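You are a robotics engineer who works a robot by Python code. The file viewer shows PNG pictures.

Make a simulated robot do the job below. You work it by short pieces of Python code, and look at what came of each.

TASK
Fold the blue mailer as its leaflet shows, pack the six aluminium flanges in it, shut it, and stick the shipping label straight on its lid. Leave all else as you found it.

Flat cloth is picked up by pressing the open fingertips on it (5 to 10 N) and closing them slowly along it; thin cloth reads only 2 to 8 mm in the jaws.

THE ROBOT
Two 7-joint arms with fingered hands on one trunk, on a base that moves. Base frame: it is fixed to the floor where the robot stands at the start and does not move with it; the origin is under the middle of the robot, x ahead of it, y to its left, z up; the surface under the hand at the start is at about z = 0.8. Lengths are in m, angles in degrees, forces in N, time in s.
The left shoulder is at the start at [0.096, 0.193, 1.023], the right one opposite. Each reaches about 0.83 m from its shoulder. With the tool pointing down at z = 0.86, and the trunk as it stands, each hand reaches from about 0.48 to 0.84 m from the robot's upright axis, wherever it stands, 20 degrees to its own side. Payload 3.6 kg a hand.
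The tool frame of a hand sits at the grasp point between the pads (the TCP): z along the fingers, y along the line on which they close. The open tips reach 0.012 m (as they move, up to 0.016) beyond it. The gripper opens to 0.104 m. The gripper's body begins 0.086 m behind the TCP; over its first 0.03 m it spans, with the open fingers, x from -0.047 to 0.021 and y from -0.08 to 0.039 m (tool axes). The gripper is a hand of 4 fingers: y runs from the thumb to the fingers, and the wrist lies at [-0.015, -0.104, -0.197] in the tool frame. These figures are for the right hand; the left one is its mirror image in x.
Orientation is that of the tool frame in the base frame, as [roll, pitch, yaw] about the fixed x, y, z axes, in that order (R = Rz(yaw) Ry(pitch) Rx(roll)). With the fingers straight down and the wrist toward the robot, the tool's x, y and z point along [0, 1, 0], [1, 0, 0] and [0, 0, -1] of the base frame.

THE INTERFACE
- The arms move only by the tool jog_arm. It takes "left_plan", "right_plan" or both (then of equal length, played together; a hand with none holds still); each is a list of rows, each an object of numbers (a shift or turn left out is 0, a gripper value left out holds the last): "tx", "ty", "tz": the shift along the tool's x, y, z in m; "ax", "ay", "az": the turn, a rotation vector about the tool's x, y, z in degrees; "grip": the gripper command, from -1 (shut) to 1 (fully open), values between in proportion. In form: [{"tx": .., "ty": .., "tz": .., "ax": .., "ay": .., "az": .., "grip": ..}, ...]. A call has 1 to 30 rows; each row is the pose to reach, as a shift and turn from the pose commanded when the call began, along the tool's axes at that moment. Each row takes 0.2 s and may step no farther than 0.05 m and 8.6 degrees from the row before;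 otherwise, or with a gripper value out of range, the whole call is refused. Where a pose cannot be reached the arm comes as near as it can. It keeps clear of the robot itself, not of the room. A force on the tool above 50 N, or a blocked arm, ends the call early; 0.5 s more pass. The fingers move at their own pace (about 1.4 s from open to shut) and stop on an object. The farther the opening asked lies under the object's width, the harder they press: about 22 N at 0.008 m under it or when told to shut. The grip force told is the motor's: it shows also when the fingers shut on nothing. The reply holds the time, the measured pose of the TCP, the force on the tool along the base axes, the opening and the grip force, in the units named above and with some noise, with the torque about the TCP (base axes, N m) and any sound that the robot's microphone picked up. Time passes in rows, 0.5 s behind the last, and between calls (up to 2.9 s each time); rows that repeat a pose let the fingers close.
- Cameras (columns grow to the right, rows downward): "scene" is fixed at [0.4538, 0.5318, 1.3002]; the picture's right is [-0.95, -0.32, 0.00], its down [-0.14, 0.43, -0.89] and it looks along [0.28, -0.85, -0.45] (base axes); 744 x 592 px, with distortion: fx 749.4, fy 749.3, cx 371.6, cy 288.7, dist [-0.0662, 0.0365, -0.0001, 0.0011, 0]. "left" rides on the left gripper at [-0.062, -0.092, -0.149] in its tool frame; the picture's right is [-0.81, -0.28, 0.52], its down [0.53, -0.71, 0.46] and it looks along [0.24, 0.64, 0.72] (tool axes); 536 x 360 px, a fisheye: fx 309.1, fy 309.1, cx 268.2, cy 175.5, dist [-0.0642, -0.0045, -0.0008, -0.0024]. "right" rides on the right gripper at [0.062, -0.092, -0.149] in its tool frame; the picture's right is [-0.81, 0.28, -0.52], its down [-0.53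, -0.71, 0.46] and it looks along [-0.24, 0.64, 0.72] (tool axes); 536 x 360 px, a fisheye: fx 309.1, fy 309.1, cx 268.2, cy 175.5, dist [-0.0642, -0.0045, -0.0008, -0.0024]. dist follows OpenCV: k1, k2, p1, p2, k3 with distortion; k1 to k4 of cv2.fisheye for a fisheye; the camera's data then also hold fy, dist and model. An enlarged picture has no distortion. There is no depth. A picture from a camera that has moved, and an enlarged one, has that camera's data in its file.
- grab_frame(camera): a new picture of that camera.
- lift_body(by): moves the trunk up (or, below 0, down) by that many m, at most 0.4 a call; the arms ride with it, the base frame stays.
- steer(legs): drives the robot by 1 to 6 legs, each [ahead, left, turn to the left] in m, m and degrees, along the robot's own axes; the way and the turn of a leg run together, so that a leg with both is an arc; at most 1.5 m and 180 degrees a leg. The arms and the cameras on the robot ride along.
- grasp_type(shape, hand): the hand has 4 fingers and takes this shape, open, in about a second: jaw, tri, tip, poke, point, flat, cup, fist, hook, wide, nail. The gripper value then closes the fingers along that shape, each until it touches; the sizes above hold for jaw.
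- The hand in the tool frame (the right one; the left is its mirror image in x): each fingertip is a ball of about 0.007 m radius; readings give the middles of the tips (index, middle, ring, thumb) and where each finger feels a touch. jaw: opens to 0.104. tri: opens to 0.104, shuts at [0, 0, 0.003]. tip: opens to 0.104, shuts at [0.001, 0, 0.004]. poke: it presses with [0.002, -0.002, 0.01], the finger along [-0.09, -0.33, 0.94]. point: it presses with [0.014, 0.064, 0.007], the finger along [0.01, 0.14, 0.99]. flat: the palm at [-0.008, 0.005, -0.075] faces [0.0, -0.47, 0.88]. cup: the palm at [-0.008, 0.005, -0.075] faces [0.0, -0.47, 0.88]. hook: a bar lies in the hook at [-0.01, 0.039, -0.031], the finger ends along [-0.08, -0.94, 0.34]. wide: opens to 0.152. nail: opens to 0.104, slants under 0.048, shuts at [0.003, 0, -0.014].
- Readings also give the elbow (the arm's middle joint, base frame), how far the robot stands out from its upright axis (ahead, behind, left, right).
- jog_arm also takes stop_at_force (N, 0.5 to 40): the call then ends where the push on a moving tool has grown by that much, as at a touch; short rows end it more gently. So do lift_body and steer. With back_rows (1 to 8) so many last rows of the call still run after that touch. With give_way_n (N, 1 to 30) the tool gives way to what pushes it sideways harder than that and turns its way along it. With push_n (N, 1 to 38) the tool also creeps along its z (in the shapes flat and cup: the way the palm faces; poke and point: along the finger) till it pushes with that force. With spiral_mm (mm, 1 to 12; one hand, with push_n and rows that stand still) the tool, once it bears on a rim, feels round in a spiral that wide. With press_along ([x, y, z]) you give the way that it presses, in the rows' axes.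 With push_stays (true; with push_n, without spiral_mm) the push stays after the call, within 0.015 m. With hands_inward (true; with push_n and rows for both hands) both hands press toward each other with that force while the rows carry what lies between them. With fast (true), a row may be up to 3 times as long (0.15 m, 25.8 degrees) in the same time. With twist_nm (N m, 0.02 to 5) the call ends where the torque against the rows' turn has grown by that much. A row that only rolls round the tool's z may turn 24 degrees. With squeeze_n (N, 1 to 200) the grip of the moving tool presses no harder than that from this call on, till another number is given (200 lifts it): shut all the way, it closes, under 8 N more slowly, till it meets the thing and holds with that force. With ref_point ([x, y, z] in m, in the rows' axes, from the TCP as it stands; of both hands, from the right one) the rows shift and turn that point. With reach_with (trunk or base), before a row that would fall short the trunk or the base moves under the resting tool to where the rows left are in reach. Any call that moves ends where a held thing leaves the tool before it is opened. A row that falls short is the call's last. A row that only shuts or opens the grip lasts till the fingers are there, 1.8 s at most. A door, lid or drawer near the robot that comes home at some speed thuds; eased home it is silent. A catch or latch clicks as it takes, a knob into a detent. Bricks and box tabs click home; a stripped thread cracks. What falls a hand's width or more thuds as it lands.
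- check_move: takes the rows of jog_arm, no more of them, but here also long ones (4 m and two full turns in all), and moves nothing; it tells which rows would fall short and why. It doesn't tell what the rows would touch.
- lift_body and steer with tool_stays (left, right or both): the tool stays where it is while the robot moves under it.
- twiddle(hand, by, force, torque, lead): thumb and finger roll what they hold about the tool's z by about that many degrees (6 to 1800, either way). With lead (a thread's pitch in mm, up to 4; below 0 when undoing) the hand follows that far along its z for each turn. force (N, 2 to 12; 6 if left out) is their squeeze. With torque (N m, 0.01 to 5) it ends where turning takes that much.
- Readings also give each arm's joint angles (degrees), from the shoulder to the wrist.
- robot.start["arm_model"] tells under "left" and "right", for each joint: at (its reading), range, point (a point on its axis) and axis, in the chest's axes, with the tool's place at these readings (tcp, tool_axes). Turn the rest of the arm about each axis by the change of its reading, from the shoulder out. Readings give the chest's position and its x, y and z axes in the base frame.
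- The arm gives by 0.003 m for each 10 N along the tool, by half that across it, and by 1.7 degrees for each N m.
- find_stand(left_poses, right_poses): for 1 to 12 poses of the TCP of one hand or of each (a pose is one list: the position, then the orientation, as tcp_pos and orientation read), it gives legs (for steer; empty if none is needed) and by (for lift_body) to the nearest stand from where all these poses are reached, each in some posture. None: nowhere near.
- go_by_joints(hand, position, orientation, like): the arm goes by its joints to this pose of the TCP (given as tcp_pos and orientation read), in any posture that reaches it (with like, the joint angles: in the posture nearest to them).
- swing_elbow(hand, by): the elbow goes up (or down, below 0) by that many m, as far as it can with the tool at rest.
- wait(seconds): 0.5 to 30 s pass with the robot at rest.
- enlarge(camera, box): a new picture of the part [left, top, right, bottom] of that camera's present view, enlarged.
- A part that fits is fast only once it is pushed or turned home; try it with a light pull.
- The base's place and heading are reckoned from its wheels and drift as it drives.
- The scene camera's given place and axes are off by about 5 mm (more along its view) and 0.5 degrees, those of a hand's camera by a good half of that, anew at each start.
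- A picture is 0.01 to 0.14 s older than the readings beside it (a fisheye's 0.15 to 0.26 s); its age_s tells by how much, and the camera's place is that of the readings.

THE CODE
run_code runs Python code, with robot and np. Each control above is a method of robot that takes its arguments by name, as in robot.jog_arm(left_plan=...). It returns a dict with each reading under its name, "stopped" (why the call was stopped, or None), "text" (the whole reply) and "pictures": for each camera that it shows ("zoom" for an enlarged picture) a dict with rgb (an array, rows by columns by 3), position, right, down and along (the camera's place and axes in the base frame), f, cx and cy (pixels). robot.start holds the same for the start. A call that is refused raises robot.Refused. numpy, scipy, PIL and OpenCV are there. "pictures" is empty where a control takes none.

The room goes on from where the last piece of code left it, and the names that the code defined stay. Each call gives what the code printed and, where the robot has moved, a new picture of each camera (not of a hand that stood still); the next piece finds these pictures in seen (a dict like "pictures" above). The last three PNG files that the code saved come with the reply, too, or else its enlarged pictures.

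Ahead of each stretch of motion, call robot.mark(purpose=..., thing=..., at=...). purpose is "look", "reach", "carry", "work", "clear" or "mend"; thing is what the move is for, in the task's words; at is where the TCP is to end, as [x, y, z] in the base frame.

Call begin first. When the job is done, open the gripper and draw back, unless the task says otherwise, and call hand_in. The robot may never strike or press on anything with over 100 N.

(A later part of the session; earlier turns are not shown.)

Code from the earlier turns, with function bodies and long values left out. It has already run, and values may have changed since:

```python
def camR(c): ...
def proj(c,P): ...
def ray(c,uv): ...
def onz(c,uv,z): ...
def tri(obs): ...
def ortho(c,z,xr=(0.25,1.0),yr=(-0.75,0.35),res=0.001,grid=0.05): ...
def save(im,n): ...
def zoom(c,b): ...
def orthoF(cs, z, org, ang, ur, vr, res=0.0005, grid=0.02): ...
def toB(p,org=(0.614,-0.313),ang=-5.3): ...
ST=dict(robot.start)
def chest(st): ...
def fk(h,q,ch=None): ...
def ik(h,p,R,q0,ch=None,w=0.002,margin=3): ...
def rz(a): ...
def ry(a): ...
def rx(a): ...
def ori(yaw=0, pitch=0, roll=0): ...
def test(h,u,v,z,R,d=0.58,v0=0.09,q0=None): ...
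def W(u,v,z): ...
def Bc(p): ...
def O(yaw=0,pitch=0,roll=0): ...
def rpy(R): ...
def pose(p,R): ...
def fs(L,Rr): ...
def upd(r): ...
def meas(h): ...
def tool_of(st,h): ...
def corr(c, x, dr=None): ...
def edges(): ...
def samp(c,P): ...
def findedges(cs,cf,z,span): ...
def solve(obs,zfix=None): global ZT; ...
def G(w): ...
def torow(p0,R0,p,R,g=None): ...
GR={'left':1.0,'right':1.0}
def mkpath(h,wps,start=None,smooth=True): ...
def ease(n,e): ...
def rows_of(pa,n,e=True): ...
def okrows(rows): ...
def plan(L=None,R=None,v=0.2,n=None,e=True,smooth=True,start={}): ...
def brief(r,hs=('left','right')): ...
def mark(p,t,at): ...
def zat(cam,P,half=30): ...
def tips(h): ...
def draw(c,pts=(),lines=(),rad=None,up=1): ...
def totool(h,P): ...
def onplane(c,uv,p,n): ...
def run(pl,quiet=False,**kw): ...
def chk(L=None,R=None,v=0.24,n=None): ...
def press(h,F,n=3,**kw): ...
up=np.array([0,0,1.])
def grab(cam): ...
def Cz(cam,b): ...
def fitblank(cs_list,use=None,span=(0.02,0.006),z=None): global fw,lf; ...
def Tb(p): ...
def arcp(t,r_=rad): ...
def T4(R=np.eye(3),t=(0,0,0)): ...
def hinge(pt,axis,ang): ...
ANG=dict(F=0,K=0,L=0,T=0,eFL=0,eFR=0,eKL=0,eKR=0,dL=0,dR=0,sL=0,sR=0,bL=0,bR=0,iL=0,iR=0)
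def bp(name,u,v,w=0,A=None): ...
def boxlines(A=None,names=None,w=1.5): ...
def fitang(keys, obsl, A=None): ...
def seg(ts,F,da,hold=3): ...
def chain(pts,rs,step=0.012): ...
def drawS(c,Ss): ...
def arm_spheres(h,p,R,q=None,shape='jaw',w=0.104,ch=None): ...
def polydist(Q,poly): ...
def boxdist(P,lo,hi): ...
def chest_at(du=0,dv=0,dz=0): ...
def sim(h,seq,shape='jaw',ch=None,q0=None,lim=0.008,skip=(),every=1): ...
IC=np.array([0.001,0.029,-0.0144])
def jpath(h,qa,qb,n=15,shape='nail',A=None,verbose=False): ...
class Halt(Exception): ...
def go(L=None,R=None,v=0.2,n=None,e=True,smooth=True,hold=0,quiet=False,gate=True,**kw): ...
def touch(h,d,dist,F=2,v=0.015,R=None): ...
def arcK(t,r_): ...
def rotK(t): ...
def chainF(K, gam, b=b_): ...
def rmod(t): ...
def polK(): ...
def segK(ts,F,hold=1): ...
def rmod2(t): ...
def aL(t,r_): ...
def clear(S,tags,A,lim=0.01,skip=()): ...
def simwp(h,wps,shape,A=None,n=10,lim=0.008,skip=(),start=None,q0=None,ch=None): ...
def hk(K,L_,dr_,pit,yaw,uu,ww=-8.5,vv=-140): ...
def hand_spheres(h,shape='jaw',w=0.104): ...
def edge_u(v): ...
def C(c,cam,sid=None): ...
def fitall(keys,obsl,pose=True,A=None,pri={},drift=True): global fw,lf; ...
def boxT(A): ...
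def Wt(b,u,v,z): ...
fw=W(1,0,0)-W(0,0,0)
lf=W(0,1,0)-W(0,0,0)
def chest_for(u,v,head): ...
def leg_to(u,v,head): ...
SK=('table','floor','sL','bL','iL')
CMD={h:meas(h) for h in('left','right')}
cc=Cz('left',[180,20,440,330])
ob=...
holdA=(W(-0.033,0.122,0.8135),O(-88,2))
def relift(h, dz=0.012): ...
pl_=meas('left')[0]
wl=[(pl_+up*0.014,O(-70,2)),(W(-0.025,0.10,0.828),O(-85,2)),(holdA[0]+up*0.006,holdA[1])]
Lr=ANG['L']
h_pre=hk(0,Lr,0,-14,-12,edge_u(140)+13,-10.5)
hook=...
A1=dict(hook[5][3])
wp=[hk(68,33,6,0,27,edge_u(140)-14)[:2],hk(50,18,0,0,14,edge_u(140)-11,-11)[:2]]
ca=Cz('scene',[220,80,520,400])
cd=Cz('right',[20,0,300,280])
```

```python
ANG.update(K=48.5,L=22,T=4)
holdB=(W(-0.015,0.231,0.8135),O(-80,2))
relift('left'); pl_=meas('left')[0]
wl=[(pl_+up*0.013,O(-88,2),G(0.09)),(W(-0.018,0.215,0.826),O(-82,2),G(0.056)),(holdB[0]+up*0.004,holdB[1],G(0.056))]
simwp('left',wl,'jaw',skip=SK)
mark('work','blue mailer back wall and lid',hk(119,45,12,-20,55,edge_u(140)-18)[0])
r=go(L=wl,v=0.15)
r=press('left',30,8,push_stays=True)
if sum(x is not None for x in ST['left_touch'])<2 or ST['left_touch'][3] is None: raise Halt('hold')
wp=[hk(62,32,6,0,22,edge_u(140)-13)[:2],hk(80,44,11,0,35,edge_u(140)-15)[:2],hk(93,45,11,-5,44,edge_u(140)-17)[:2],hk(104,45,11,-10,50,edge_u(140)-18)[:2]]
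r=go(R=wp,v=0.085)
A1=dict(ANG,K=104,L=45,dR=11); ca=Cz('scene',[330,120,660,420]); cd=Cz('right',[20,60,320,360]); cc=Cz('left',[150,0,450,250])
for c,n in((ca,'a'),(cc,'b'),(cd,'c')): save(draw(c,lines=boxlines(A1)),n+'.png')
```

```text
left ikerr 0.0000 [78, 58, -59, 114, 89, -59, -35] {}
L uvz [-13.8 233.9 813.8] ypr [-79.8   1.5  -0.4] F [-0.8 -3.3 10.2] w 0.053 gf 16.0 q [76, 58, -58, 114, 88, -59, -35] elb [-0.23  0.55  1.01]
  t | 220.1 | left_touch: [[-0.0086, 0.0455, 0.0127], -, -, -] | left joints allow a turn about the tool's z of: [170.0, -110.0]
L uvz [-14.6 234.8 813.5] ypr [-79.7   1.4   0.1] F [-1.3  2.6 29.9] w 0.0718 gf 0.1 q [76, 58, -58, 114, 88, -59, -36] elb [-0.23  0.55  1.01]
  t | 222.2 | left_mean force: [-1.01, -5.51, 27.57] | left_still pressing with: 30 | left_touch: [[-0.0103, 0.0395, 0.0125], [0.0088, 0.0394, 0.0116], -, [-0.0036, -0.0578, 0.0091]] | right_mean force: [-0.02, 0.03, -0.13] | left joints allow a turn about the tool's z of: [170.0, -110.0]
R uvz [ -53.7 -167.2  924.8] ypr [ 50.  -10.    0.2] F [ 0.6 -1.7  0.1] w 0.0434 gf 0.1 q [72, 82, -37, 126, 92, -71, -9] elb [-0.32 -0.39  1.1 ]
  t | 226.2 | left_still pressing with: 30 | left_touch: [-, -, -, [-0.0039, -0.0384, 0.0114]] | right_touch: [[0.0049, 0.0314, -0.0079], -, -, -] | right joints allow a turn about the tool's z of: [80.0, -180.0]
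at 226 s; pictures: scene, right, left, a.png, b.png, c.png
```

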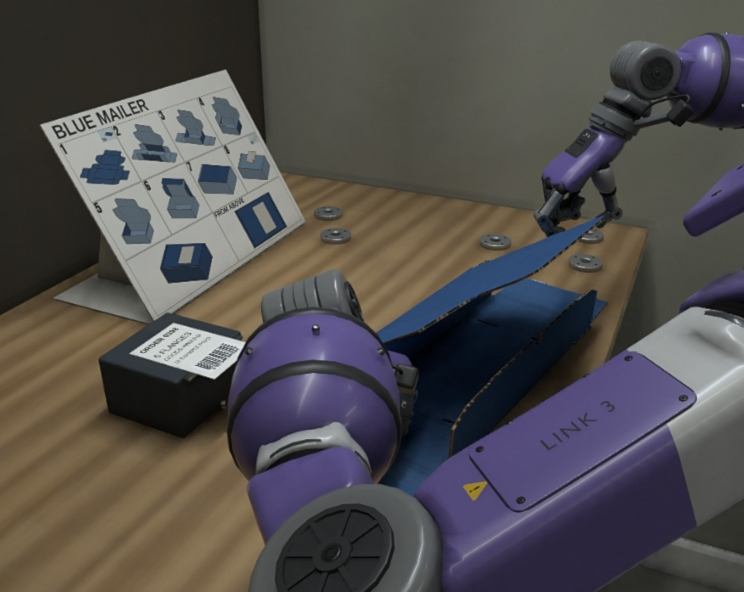

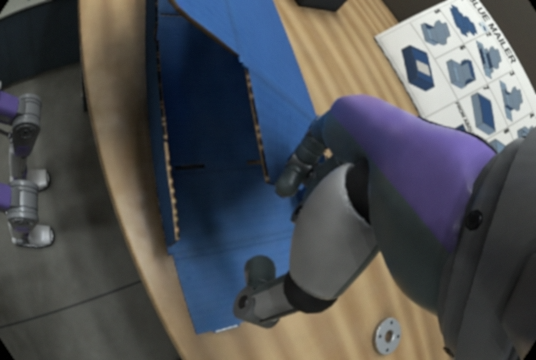

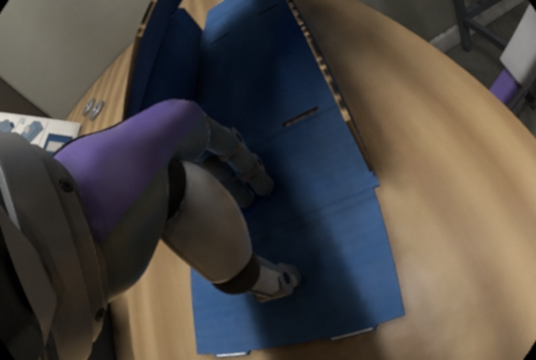

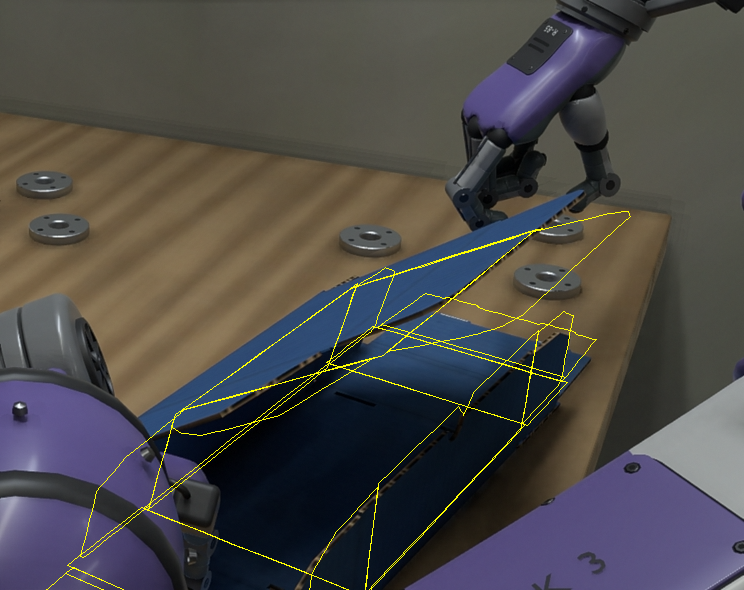

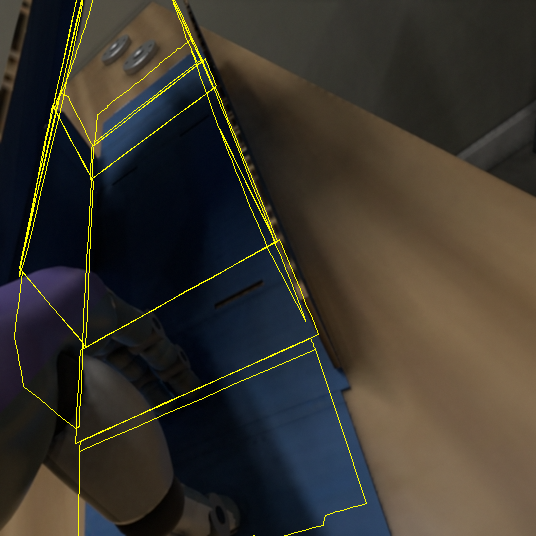

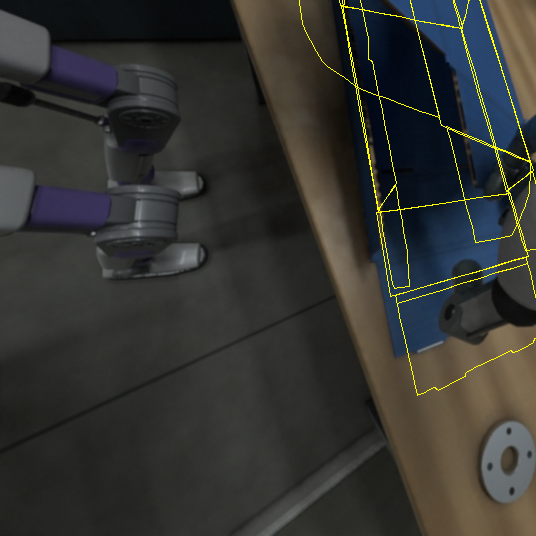

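```python
cr=C(seen['right'],'right'); cl=C(seen['left'],'left')
cd=Cz('right',[140,130,300,350]); cc=Cz('left',[170,90,430,360]); 
A1=dict(ANG,K=100,L=42,dR=15)
ob=[(cr,(195,333),'iR',(-70.5,-272.3,1.5)),(cr,(268,181),'dR',(270,-172,0)),(cr,(239,55),'L',(298,-107,0)),(cl,(403,317),'iL',(-70.5,272.3,1.5)),(cl,(198,354),'iL',(70.5,272.3,1.5)),(cl,(379,186),'sL',(-77.5,193,1.5)),(cl,(283,126),'floor',(-24.5,111.5,1.5)),(cl,(318,110),'floor',(-55.5,111.5,1.5)),(ca,(590,357),'iR',(-70.5,-272.3,1.5)),(ca,(324,292),'K',(151.5,-115,-1.5))]
fitall(['K','L','dR'],ob,A=A1,pri={'K':(100,15),'L':(42,5),'dR':(15,8)},drift=False)
for c,n in((ca,'a'),(cc,'b'),(cd,'c')): save(draw(c,lines=boxlines(A1)),n+'.png')
p,R=meas('right'); T=boxT(A1)['dR']; print('index in flap frame',((p+R@IC-T[:3,3])@T[:3,:3])*1000); brief(r); print(ST['left_fingertips'],[Bc(t).round(3) for t in tips('left')])
```

```text
{'K': 94.9, 'L': 50.7, 'dR': 14.2} pose [ 0.5829 -0.256 ] -18.33 soff [-0.0006 -0.0064 -0.0082] res mm [3.7 0.6 6.5 2.1 3.5 0.7 0.4 0.5 3.1 2.3]
index in flap frame [ 263.1417 -174.6353  -10.7914]
L uvz [ -9.2 199.7 814.4] ypr [-78.8   0.4  -0.1] F [ 1.8 -2.9 30.7] w 0.0559 gf 0.0 q [77, 57, -58, 114, 87, -61, -34] elb [-0.22  0.51  1.01]
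R uvz [ -45.  -199.8  924.8] ypr [ 50.8 -10.    0.2] F [ 0.7 -1.7  0.1] w 0.0434 gf 0.1 q [72, 82, -37, 126, 92, -71, -9] elb [-0.31 -0.43  1.1 ]
  t | 226.2 | left_still pressing with: 30 | left_touch: [-, -, -, [-0.0039, -0.0384, 0.0114]] | right_touch: [[0.0049, 0.0314, -0.0079], -, -, -] | right joints allow a turn about the tool's z of: [80.0, -180.0]
[[-0.0063, 0.0353, 0.0041], [0.0111, 0.035, 0.0037], [0.0259, 0.0359, 0.0008], [0.0003, -0.0342, 0.0035]] [array([-0.008,  0.164,  0.811]), array([0.009, 0.167, 0.811]), array([0.023, 0.169, 0.814]), array([-0.016,  0.233,  0.811])]
at 226 s; pictures: a.png, b.png, c.png
```

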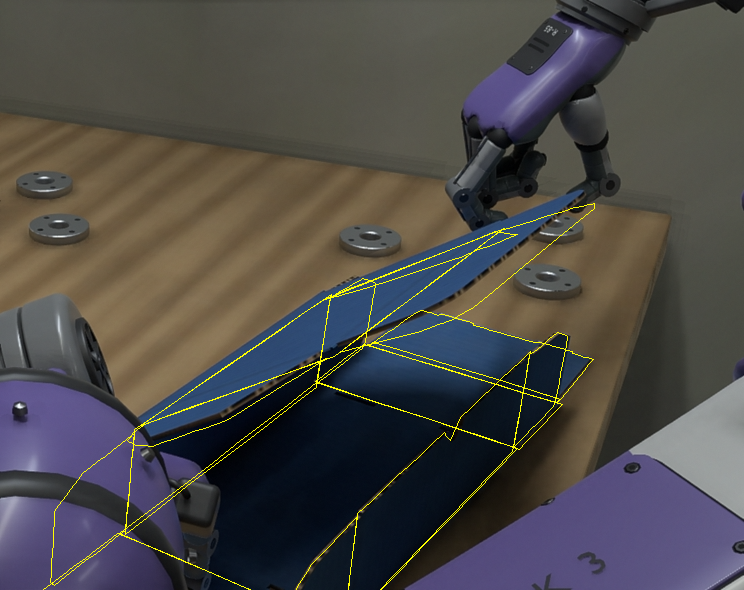

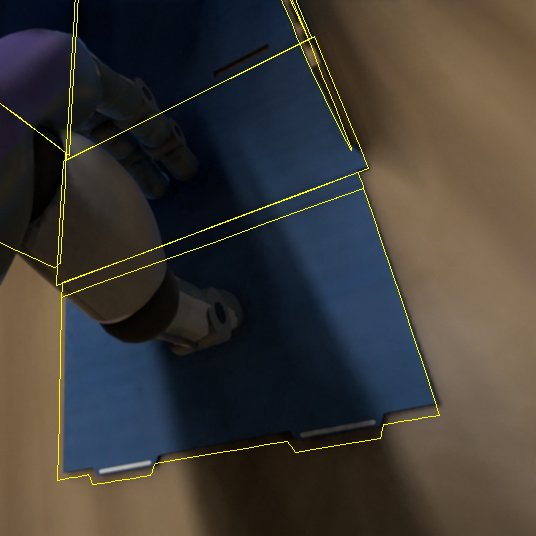

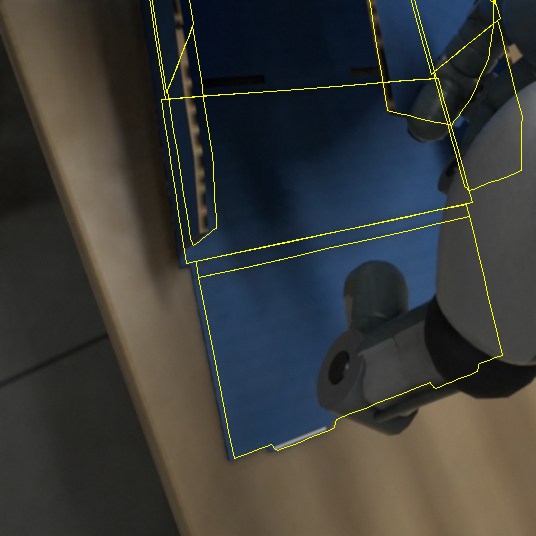

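```python
CMD['right']=meas('right'); ANG.update(K=62,L=23,dR=0)
mark('mend','blue mailer back wall and lid',hk(62,22,0,0,20,edge_u(140)-11,-11)[0])
wp=[hk(85,40,9,-4,42,edge_u(140)-19,-9,-158)[:2],hk(72,30,4,0,30,edge_u(140)-15,-9.5,-145)[:2],hk(61,21,0,0,20,edge_u(140)-12,-12)[:2]]
r=go(R=wp,v=0.1)
holdB=(W(-0.015,0.231,0.8145),O(-80,1))
relift('left'); pl_=meas('left')[0]
r=go(L=[(pl_+up*0.009,None),(holdB[0]+up*0.010,holdB[1]),(holdB[0]+up*0.005,holdB[1])],v=0.07)
r=press('left',24,8,push_stays=True)
ca=Cz('scene',[260,80,640,420]); cc=Cz('left',[170,60,430,360]); cd=Cz('right',[20,0,300,300])
for c,n in((ca,'a'),(cc,'b'),(cd,'c')): save(draw(c,lines=boxlines()),n+'.png')
```

```text
R uvz [ 112.9 -149.8  966.5] ypr [20.2  0.1 -0.1] F [ 0.1  1.1 -0.3] w 0.0434 gf 0.0 q [91, 55, -44, 109, 65, -81, 23] elb [-0.19 -0.37  1.05]
  t | 229.7 | left_still pressing with: 30 | left_touch: [-, [0.0093, 0.0344, 0.012], -, [-0.0035, -0.0391, 0.0108]] | right joints allow a turn about the tool's z of: [170.0, -170.0]
L uvz [-16.2 231.2 815.3] ypr [-80.    1.2  -0.5] F [ 0.3 -2.8 13.4] w 0.056 gf 0.0 q [75, 62, -56, 114, 93, -60, -42] elb [-0.24  0.53  1.02]
  t | 231.1 | left_touch: [-, -, -, [-0.0062, -0.0389, 0.0123]] | left joints allow a turn about the tool's z of: [160.0, -170.0]
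L uvz [-15.7 231.  814.5] ypr [-79.7   0.5  -0.5] F [-3.5 -2.8 25.8] w 0.0564 gf 0.0 q [75, 62, -56, 114, 92, -61, -40] elb [-0.24  0.53  1.02]
  t | 232.9 | left_mean force: [-2.92, -2.56, 22.87] | left_still pressing with: 24 | left_touch: [-, -, -, [-0.005, -0.0391, 0.0119]] | right_mean force: [0.01, 0.01, -0.07] | left joints allow a turn about the tool's z of: [160.0, -120.0]
at 233 s; pictures: scene, right, left, a.png, b.png, c.png
```

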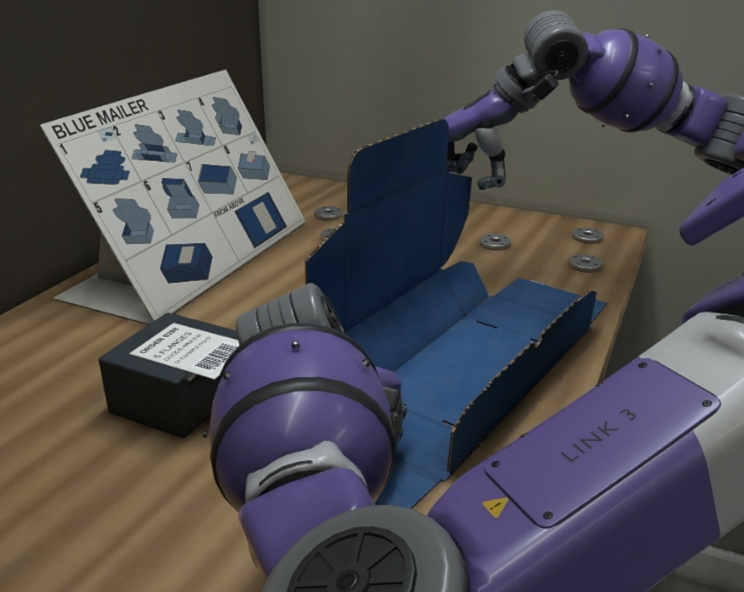

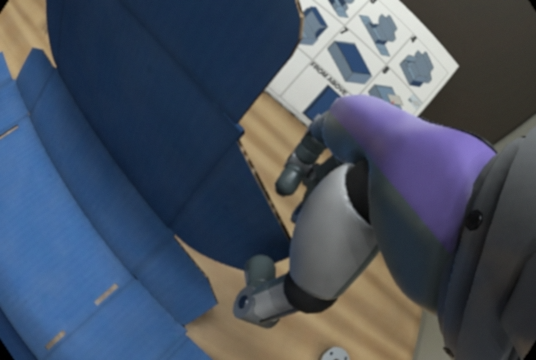

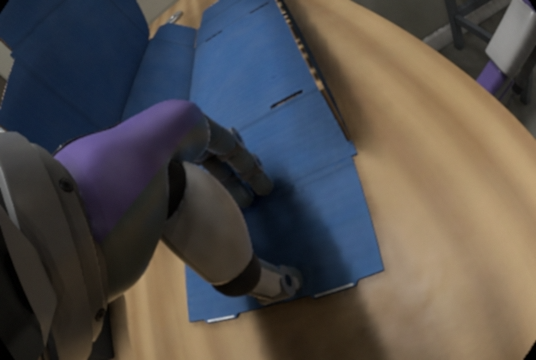

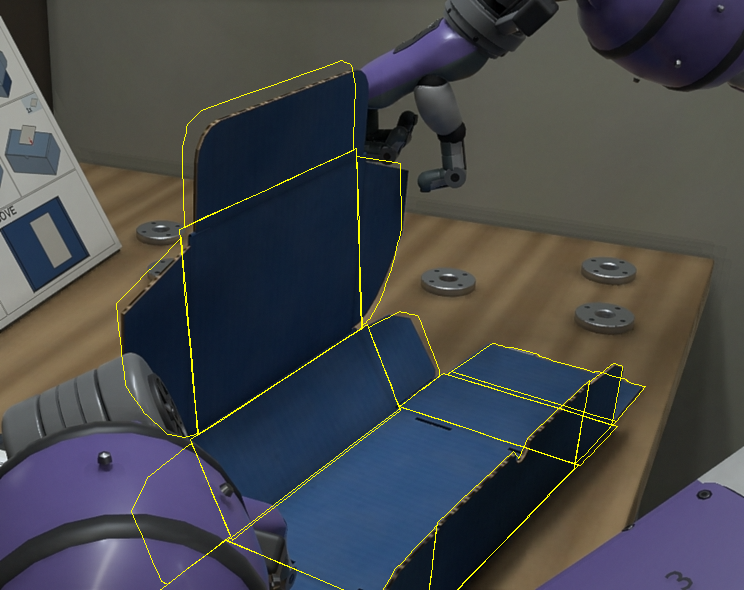

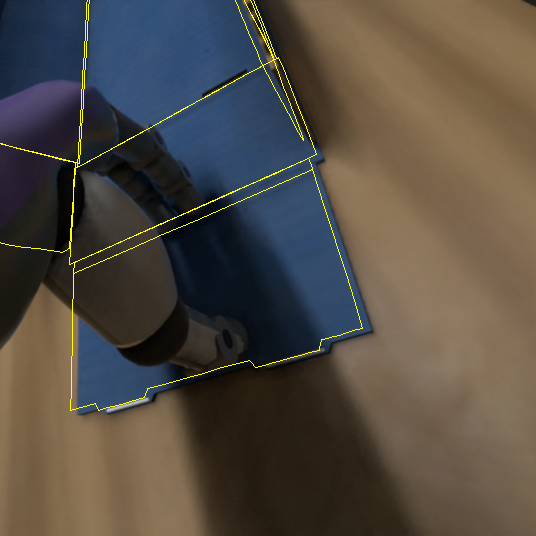

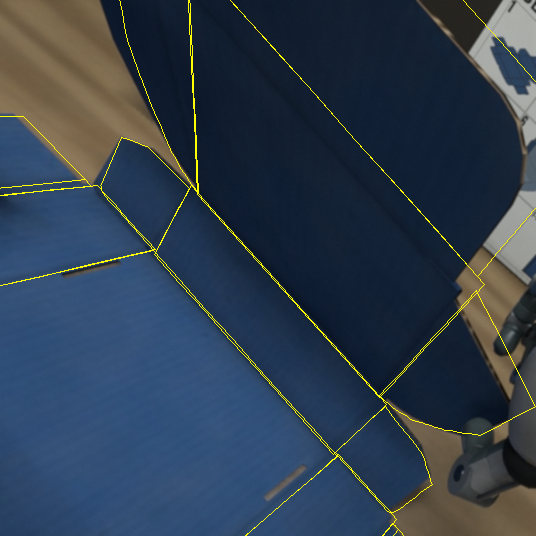

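```python
ob=[(ca,(189,235),'L',(298,107,0)),(ca,(122,314),'dL',(270,172,0)),(ca,(408,171),'dR',(270,-172,1.5)),(ca,(646,386),'iR',(-70.5,-272.3,1.5)),(ca,(492,344),'iR',(70.5,-272.3,1.5)),(ca,(363,328),'L',(153,-106,1.5)),(ca,(514,453),'F',(-151,11,0)),
(cd,(461,291),'L',(298,-107,1.5)),(cd,(380,397),'L',(153,-106,1.5)),(cd,(121,137),'eKL',(133,186.7,1.5)),(cd,(265,501),'floor',(24.5,-111.5,1.5)),(cd,(305,467),'floor',(55.5,-111.5,1.5)),(cd,(20,117),'iL',(70.5,272.3,1.5)),
(cc,(372,331),'iL',(-70.5,272.3,1.5)),(cc,(78,413),'iL',(70.5,272.3,1.5)),(cc,(323,160),'sL',(-77.5,193,1.5))]
ob[6]=(ca,(514,453),'F',(-151,11,0)); ob.pop(6)
fitall(['K','L','dR'],ob,pri={'dR':(0,3)})
for c,n in((ca,'a'),(cd,'c')): save(draw(c,lines=boxlines()),n+'.png')
p,R=meas('left'); R2=O(-80,-0.8); rows=[torow(p,R,p,R2)]*5
r=run({'left_plan':rows},push_n=27,push_stays=True)
```

```text
{'K': 59.3, 'L': 30.8, 'dR': -0.2} pose [ 0.5813 -0.253 ] -18.37 soff [-0.0017 -0.0059 -0.0095] res mm [0.7 2.4 2.4 1.9 0.6 4.1 1.9 2.9 0.5 0.7 1.5 1.8 0.8 2.  1.7]
L uvz [-13.7 228.  814.3] ypr [-79.9   0.4  -0.1] F [-4.9 -1.2 27.6] w 0.0557 gf 0.1 q [75, 62, -56, 114, 92, -61, -40] elb [-0.24  0.53  1.02]
  t | 234.4 | left_mean force: [-4.19, -0.93, 26.66] | left_still pressing with: 27 | left_touch: [[-0.01, 0.0363, 0.0123], [0.0089, 0.0344, 0.0122], -, [-0.0049, -0.0399, 0.0115]] | right_mean force: [-0.07, -0.31, 0.08] | left joints allow a turn about the tool's z of: [160.0, -120.0]
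at 234 s; pictures: scene, a.png, c.png
```

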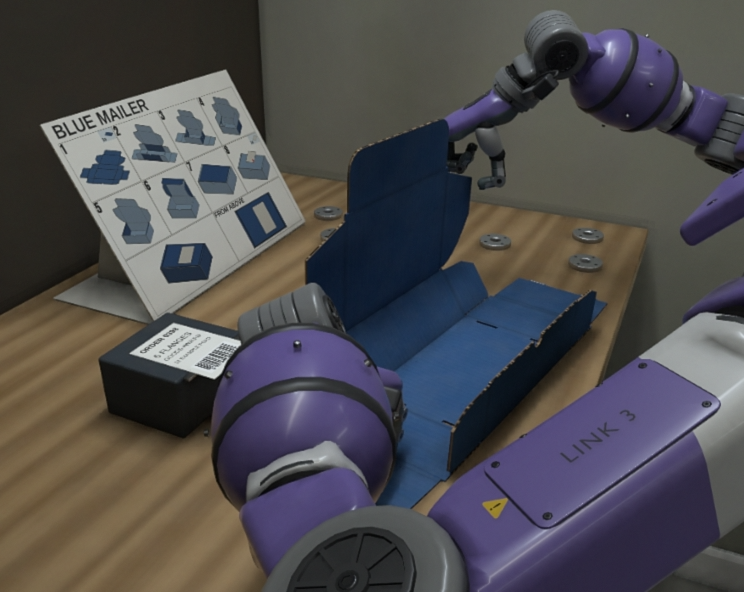

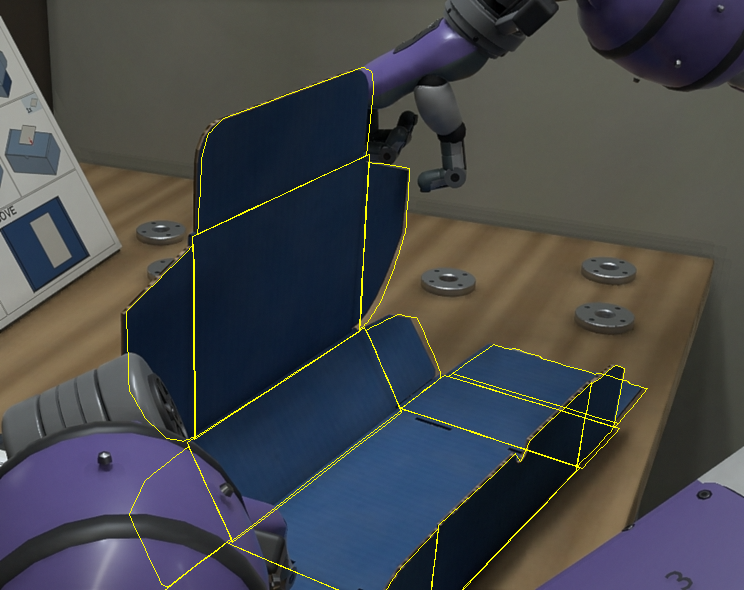

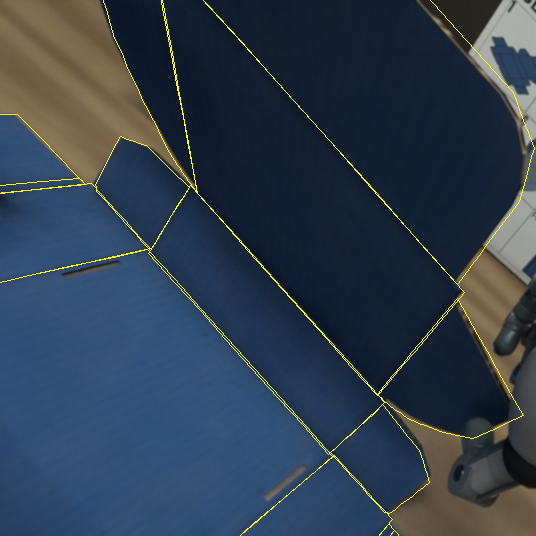

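```python
p,R=CMD['right']
wp=[(p+up*0.012+fw*0.012-lf*0.03,O(30,5)),(W(0.135,-0.225,0.93),O(65,22))]
simwp('right',wp,'nail',lim=0.012)
mark('reach','blue mailer back wall and lid',W(0.135,-0.14,0.92))
r=go(R=wp,v=0.15)
r=upd(robot.grasp_type(shape='poke',hand='right')); GR['right']=1.0; print(ST['right_fingertips'],ST['right_grip_width'])
z1=zat('scene',meas('right')[0]+meas('right')[1]@[0,0,-0.04],70); save(draw(z1,tips('right'),rad=0.007),'a.png')
z2=zat('right',meas('right')[0],90); save(draw(z2,tips('right'),rad=0.007),'b.png')
```

```text
right ikerr 0.0000 [77, 54, -26, 74, 110, -76, -62] {}
R uvz [ 133.9 -222.5  930.6] ypr [64.9 21.9 -0.2] F [-0.5 -0.1 -0.1] w 0.0434 gf 0.0 q [77, 55, -29, 74, 112, -75, -62] elb [-0.21 -0.37  1.02]
  t | 237.3 | left_still pressing with: 27 | left_touch: [[-0.0095, 0.0374, 0.0122], [0.0082, 0.0347, 0.0127], -, [-0.003, -0.0408, 0.0105]] | right joints allow a turn about the tool's z of: [230.0, -60.0]
[[0.0023, 0.0059, 0.0048], [-0.0092, -0.0035, -0.0426], [-0.0247, -0.0069, -0.0511], [0.0107, 0.0007, -0.0393]] 0.0
at 239 s; pictures: scene, right, a.png, b.png
```

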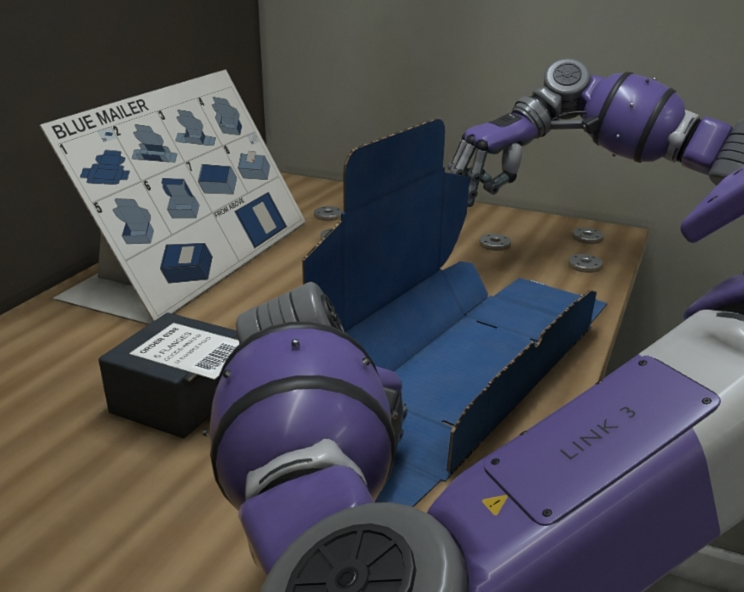

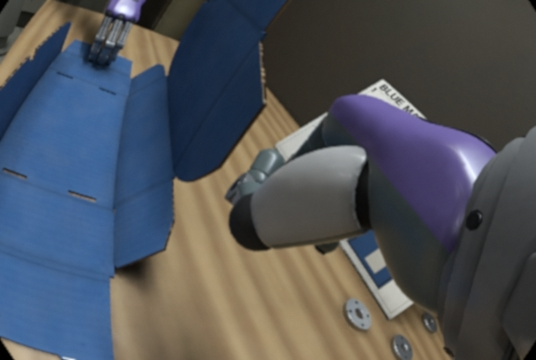

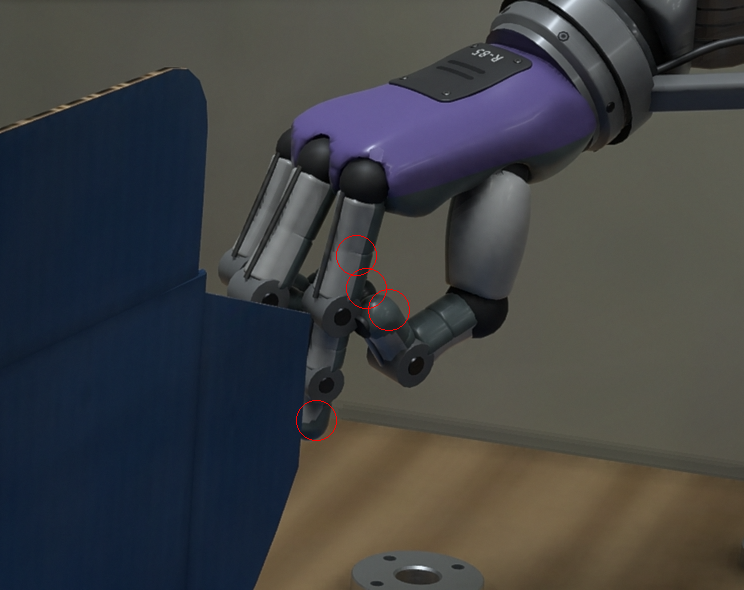

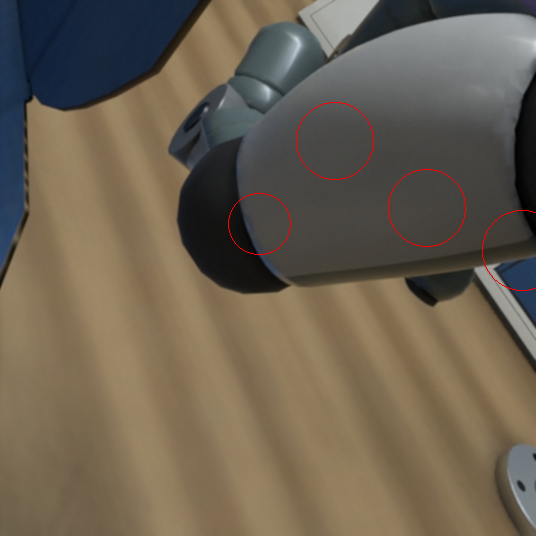

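```python
p,R=meas('right')
for nm,uv,x in[('idx dip',(326,385),.009),('idx pip',(343,317),.011),('idx mcp',(364,180),.008),('th ip',(416,366),.018),('th mcp',(488,313),.01),('th cmc',(492,185),.0),('mid pip',(270,299),-.003),('ring mcp',(292,145),-.032)]:
    print(nm,(totool('right',onplane(z1,uv,p+R[:,0]*x,R[:,0]))*1000).round(0))
_hs2=hand_spheres
def hand_spheres(h,shape='jaw',w=0.104):
    if shape!='poke': return _hs2(h,shape,w)
    S,tags=_hs2('right','nail',0.04); k=[i for i,t in enumerate(tags) if t not in('index','thumb')]; S=list(S[k]); tags=[tags[i] for i in k]
    for tg_,pts,rs in(('tip',[(.0023,.0059,.0048),(.003,.008,-.003)],[.007,.007]),('index',[(.003,.008,-.003),(.004,.011,-.011),(.005,.02,-.034),(.008,.028,-.078)],[.007,.007,.008,.011]),('thumb',[(.0107,.0007,-.039),(.012,-.016,-.024),(.01,-.038,-.048),(0,-.04,-.095)],[.007,.008,.011,.02])):
        c=chain(pts,rs,0.007); S+=c; tags+=[tg_]*len(c)
    S=np.array(S)
    if h=='left': S[:,0]*=-1
    return S,tags
PK=np.array([0.0023,0.0059,0.0048])
def mir(h,v): v=np.array(v,float).copy(); v[0]*=(-1 if h=='left' else 1); return v
def minclear(S,tags,A,skip=()):
    c=clear(S,tags,A,0.03,skip); 
    return (min(c.values()),min(c,key=c.get)) if c else (30,'')
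def search(h,shape,tip,states,yaws,pits,rolls,skip=(),w=0.04,top=6,q0=None):
    out=[]
    for y in yaws:
        for pt in pits:
            for ro in rolls:
                R=O(y,pt,ro); worst=(99,'')
                for P,A in states:
                    S,tags=arm_spheres(h,P-R@tip,R,None,shape,w); worst=min(worst,minclear(S,tags,A,skip))
                out.append((worst[0],y,pt,ro,worst[1]))
    out.sort(reverse=True); return out[:top]
st=[]
for K,L_,d_ in[(59,31,0),(80,44,12),(100,49,14),(119,49,14)]:
    A=dict(ANG,K=K,L=L_,dR=d_); st.append((bp('dR',208,-146,-8.5,A),A))
for s_ in st: print(Bc(s_[0]).round(3),search('right','poke',PK,[s_],(50,65,80,95),(10,25,40),(-15,0,15),skip=(('tip','dR'),),top=5))
```

```text
idx dip [ 9. 13. -9.]
idx pip [ 11.  19. -33.]
idx mcp [  8.  30. -78.]
th ip [ 18. -14. -25.]
th mcp [ 10. -43. -48.]
th cmc [ -0. -32. -90.]
mid pip [ -3.  40. -30.]
ring mcp [-32.  32. -80.]
[ 0.123 -0.146  0.922] [(2, 95, 40, 15, 'index/dR'), (1, 95, 25, 15, 'index/dR'), (0, 80, 40, 15, 'thumb/dR'), (-1, 95, 10, 15, 'thumb/dR'), (-3, 65, 40, 15, 'thumb/dR')]
[ 0.058 -0.147  0.922] [(6, 95, 40, 15, 'index/dR'), (6, 95, 25, 15, 'index/dR'), (6, 80, 25, 15, 'index/dR'), (6, 65, 10, 15, 'index/dR'), (5, 95, 10, 15, 'index/dR')]
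[ 0.014 -0.147  0.903] [(8, 95, 40, 15, 'index/dR'), (8, 95, 25, 15, 'index/dR'), (7, 95, 40, 0, 'index/dR'), (7, 95, 25, 0, 'index/dR'), (7, 95, 10, 15, 'index/dR')]
[-0.016 -0.147  0.877] [(8, 95, 40, 15, 'index/dR'), (8, 95, 40, 0, 'index/dR'), (8, 95, 25, 15, 'index/dR'), (8, 95, 25, 0, 'index/dR'), (8, 95, 10, 15, 'index/dR')]
at 239 s; pictures: none, as the robot has not moved
```

```python
def pk(h,panel,q,A,y,pt,ro): R=O(y,pt,ro); return (bp(panel,*q,A)-R@mir(h,PK),R,0.0,A)
def KA(K,L_,d_): return dict(ANG,K=K,L=L_,dR=d_)
sq=[pk('right','dR',(212,-190,-22),KA(59,31,0),80,25,15),pk('right','dR',(208,-146,-16),KA(59,31,0),85,28,18),pk('right','dR',(208,-146,-8.5),KA(68,37,6),85,26,16),pk('right','dR',(208,-146,-8.5),KA(85,46,12),82,22,10),pk('right','dR',(208,-146,-8.5),KA(102,49,14),78,18,3),pk('right','dR',(208,-146,-9),KA(119,49,14),75,15,0)]
q=sim('right',sq,'poke',lim=0.012,skip=(('tip','dR'),))
for x in sq[3:]: sim('left',[(*meas('left'),0.056,x[3])],'jaw',lim=0.025,skip=SK)
```

```text
0 [ 139. -198.  927.]  [104, 31, -38, 20, 107, -109, -84] {}
1 [ 134. -153.  923.]  [107, 25, -44, 11, 111, -112, -89] {'index/dR': 9, 'thumb/dR': 5}
2 [  97. -154.  927.]  [90, 40, -38, 53, 119, -102, -70] {'index/dR': 3, 'thumb/dR': 4}
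3 [  48. -154.  920.]  [76, 54, -33, 83, 120, -86, -62] {'index/dR': 6, 'thumb/dR': 12}
4 [  11. -154.  903.]  [63, 66, -29, 103, 119, -69, -59] {'index/dR': 7}
5 [ -16. -154.  881.]  [54, 75, -29, 113, 117, -56, -58] {'index/dR': 8}
0 [-15. 229. 815.]  [75, 62, -56, 114, 92, -61, -41] {}
0 [-15. 229. 815.]  [75, 62, -56, 114, 92, -61, -41] {'index/dL': 23, 'middle/dL': 21, 'palm/dL': 21}
0 [-15. 229. 815.]  [75, 62, -56, 114, 92, -61, -41] {'ring/eKL': 16, 'index/dL': 11, 'middle/dL': 21, 'palm/dL': 24}
at 239 s; pictures: none, as the robot has not moved
```

```python
sq=[pk('right','dR',(212,-185,-22),KA(59,31,0),68,20,12),pk('right','dR',(208,-148,-17),KA(59,31,0),72,20,18),pk('right','dR',(208,-146,-8.5),KA(68,37,6),76,20,16),pk('right','dR',(208,-145,-8.5),KA(85,46,12),78,20,10),pk('right','dR',(208,-145,-8.5),KA(104,49,14),76,17,3),pk('right','dR',(208,-145,-9),KA(119,49,14),75,15,0)]
q=sim('right',sq[:3],'poke',lim=0.012,skip=(('tip','dR'),))
CMD['right']=meas('right')
mark('work','blue mailer back wall and lid',sq[-1][0])
r=go(R=[x[:2] for x in sq[:5]],v=0.085); brief(r,['left'])
A1=dict(sq[4][3]); ca=Cz('scene',[330,170,660,450]); cc=Cz('left',[120,0,400,220]); cd=Cz('right',[20,0,300,300])
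for c,n in((ca,'a'),(cc,'b'),(cd,'c')): save(draw(c,lines=boxlines(A1)),n+'.png')
```

```text
0 [ 137. -193.  928.]  [88, 45, -35, 59, 111, -89, -61] {}
1 [ 133. -156.  924.]  [92, 39, -37, 52, 111, -94, -61] {'index/dR': 10, 'thumb/dR': -1}
2 [  96. -154.  928.]  [86, 45, -35, 67, 115, -93, -58] {'index/dR': 3, 'thumb/dR': 0}
R uvz [   7.8 -154.6  901.9] ypr [76.2 17.3  3.1] F [0.4 0.3 2.5] w 0.0 gf 0.0 q [58, 66, -25, 105, 116, -69, -56] elb [-0.27 -0.41  1.02]
  t | 242.7 | left_still pressing with: 27 | left_touch: [[-0.0105, 0.0369, 0.0123], [0.0131, 0.0341, 0.0122], -, [-0.0038, -0.0412, 0.0117]] | right_touch: [[0.0048, 0.0017, 0.0102], -, -, -] | right joints allow a turn about the tool's z of: [190.0, -140.0]
L uvz [-12.7 228.  814.5] ypr [-80.4   0.3   0.5] F [ 0.5 -1.3 26.9] w 0.0569 gf 0.0 q [75, 61, -56, 113, 92, -61, -41] elb [-0.24  0.52  1.02]
  t | 242.7 | left_still pressing with: 27 | left_touch: [[-0.0105, 0.0369, 0.0123], [0.0131, 0.0341, 0.0122], -, [-0.0038, -0.0412, 0.0117]] | right_touch: [[0.0048, 0.0017, 0.0102], -, -, -] | right joints allow a turn about the tool's z of: [190.0, -140.0]
at 243 s; pictures: scene, right, a.png, b.png, c.png
```

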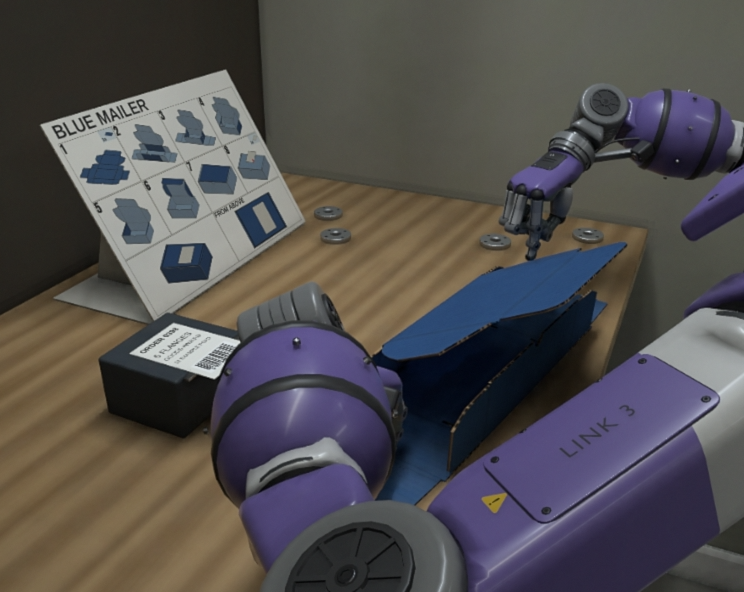

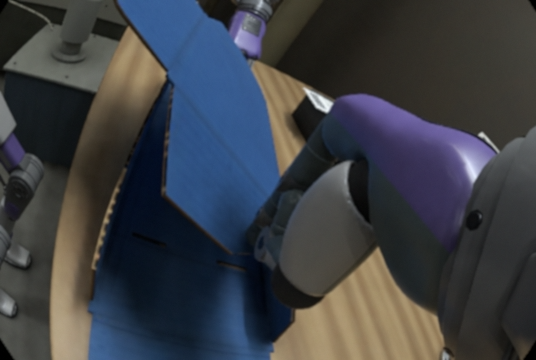

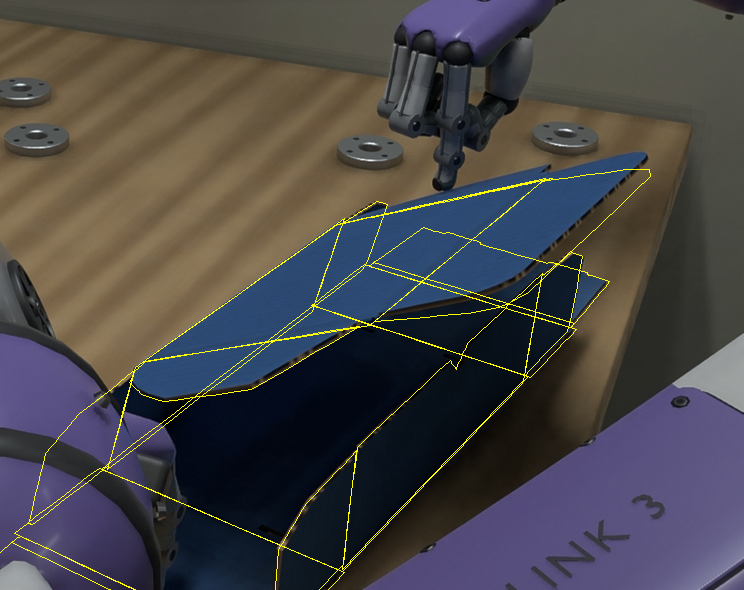

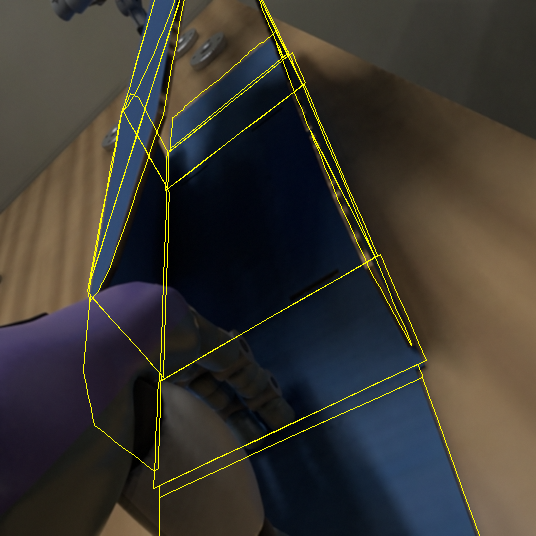

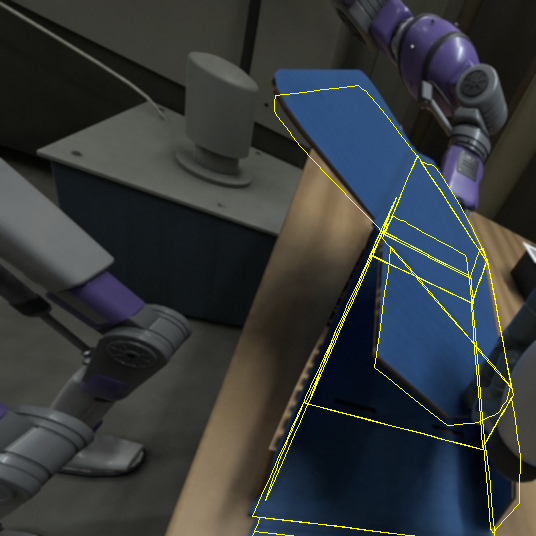

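```python
ANG['T']=0
e1=pk('right','dR',(208,-145,-9.5),KA(120,48,14),75,15,0)
r=go(R=[e1[:2]],v=0.06,hold=2)
cc=Cz('left',[120,0,400,220]); save(draw(cc,lines=boxlines(e1[3])),'c.png')
back=[pk('right','dR',(208,-146,-9.5),KA(102,41,8),76,17,3),pk('right','dR',(210,-150,-16),KA(84,31,0),74,20,8)]
mark('clear','blue mailer back wall and lid',back[-1][0])
r=go(R=[x[:2] for x in back],v=0.09)
ANG.update(K=87,L=33,dR=0); ca=Cz('scene',[300,110,660,450]); cd=Cz('right',[20,0,330,330]); cc=Cz('left',[120,0,400,220])
for c,n in((ca,'a'),(cd,'b')): save(draw(c,lines=boxlines()),n+'.png')
```

```text
R uvz [ -16.4 -154.   880.6] ypr [75.3 15.1 -0.1] F [-0.9 -0.9  2. ] w 0.0 gf 0.1 q [50, 73, -24, 113, 115, -59, -58] elb [-0.3  -0.42  1.04]
  t | 244.4 | left_mean force: [-1.32, -1.51, 27.66] | left_still pressing with: 27 | left_touch: [[-0.01, 0.0372, 0.012], [0.0125, 0.0348, 0.0127], -, [-0.004, -0.0406, 0.0107]] | right_mean force: [0.45, 0.08, 1.53] | right_touch: [[0.0056, 0.0051, 0.011], -, -, -] | right joints allow a turn about the tool's z of: [30.0, -150.0]
R uvz [  74.  -159.3  935.9] ypr [74.3 20.2  7.9] F [-0.7  0.2  0.4] w 0.0 gf 0.2 q [76, 54, -30, 85, 115, -82, -54] elb [-0.21 -0.37  1.01]
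  t | 246.4 | left_still pressing with: 27 | left_touch: [[-0.0101, 0.0381, 0.012], [0.012, 0.0343, 0.0122], -, [-0.0041, -0.041, 0.0119]] | right joints allow a turn about the tool's z of: [220.0, -110.0]
at 246 s; pictures: scene, right, c.png, a.png, b.png
```

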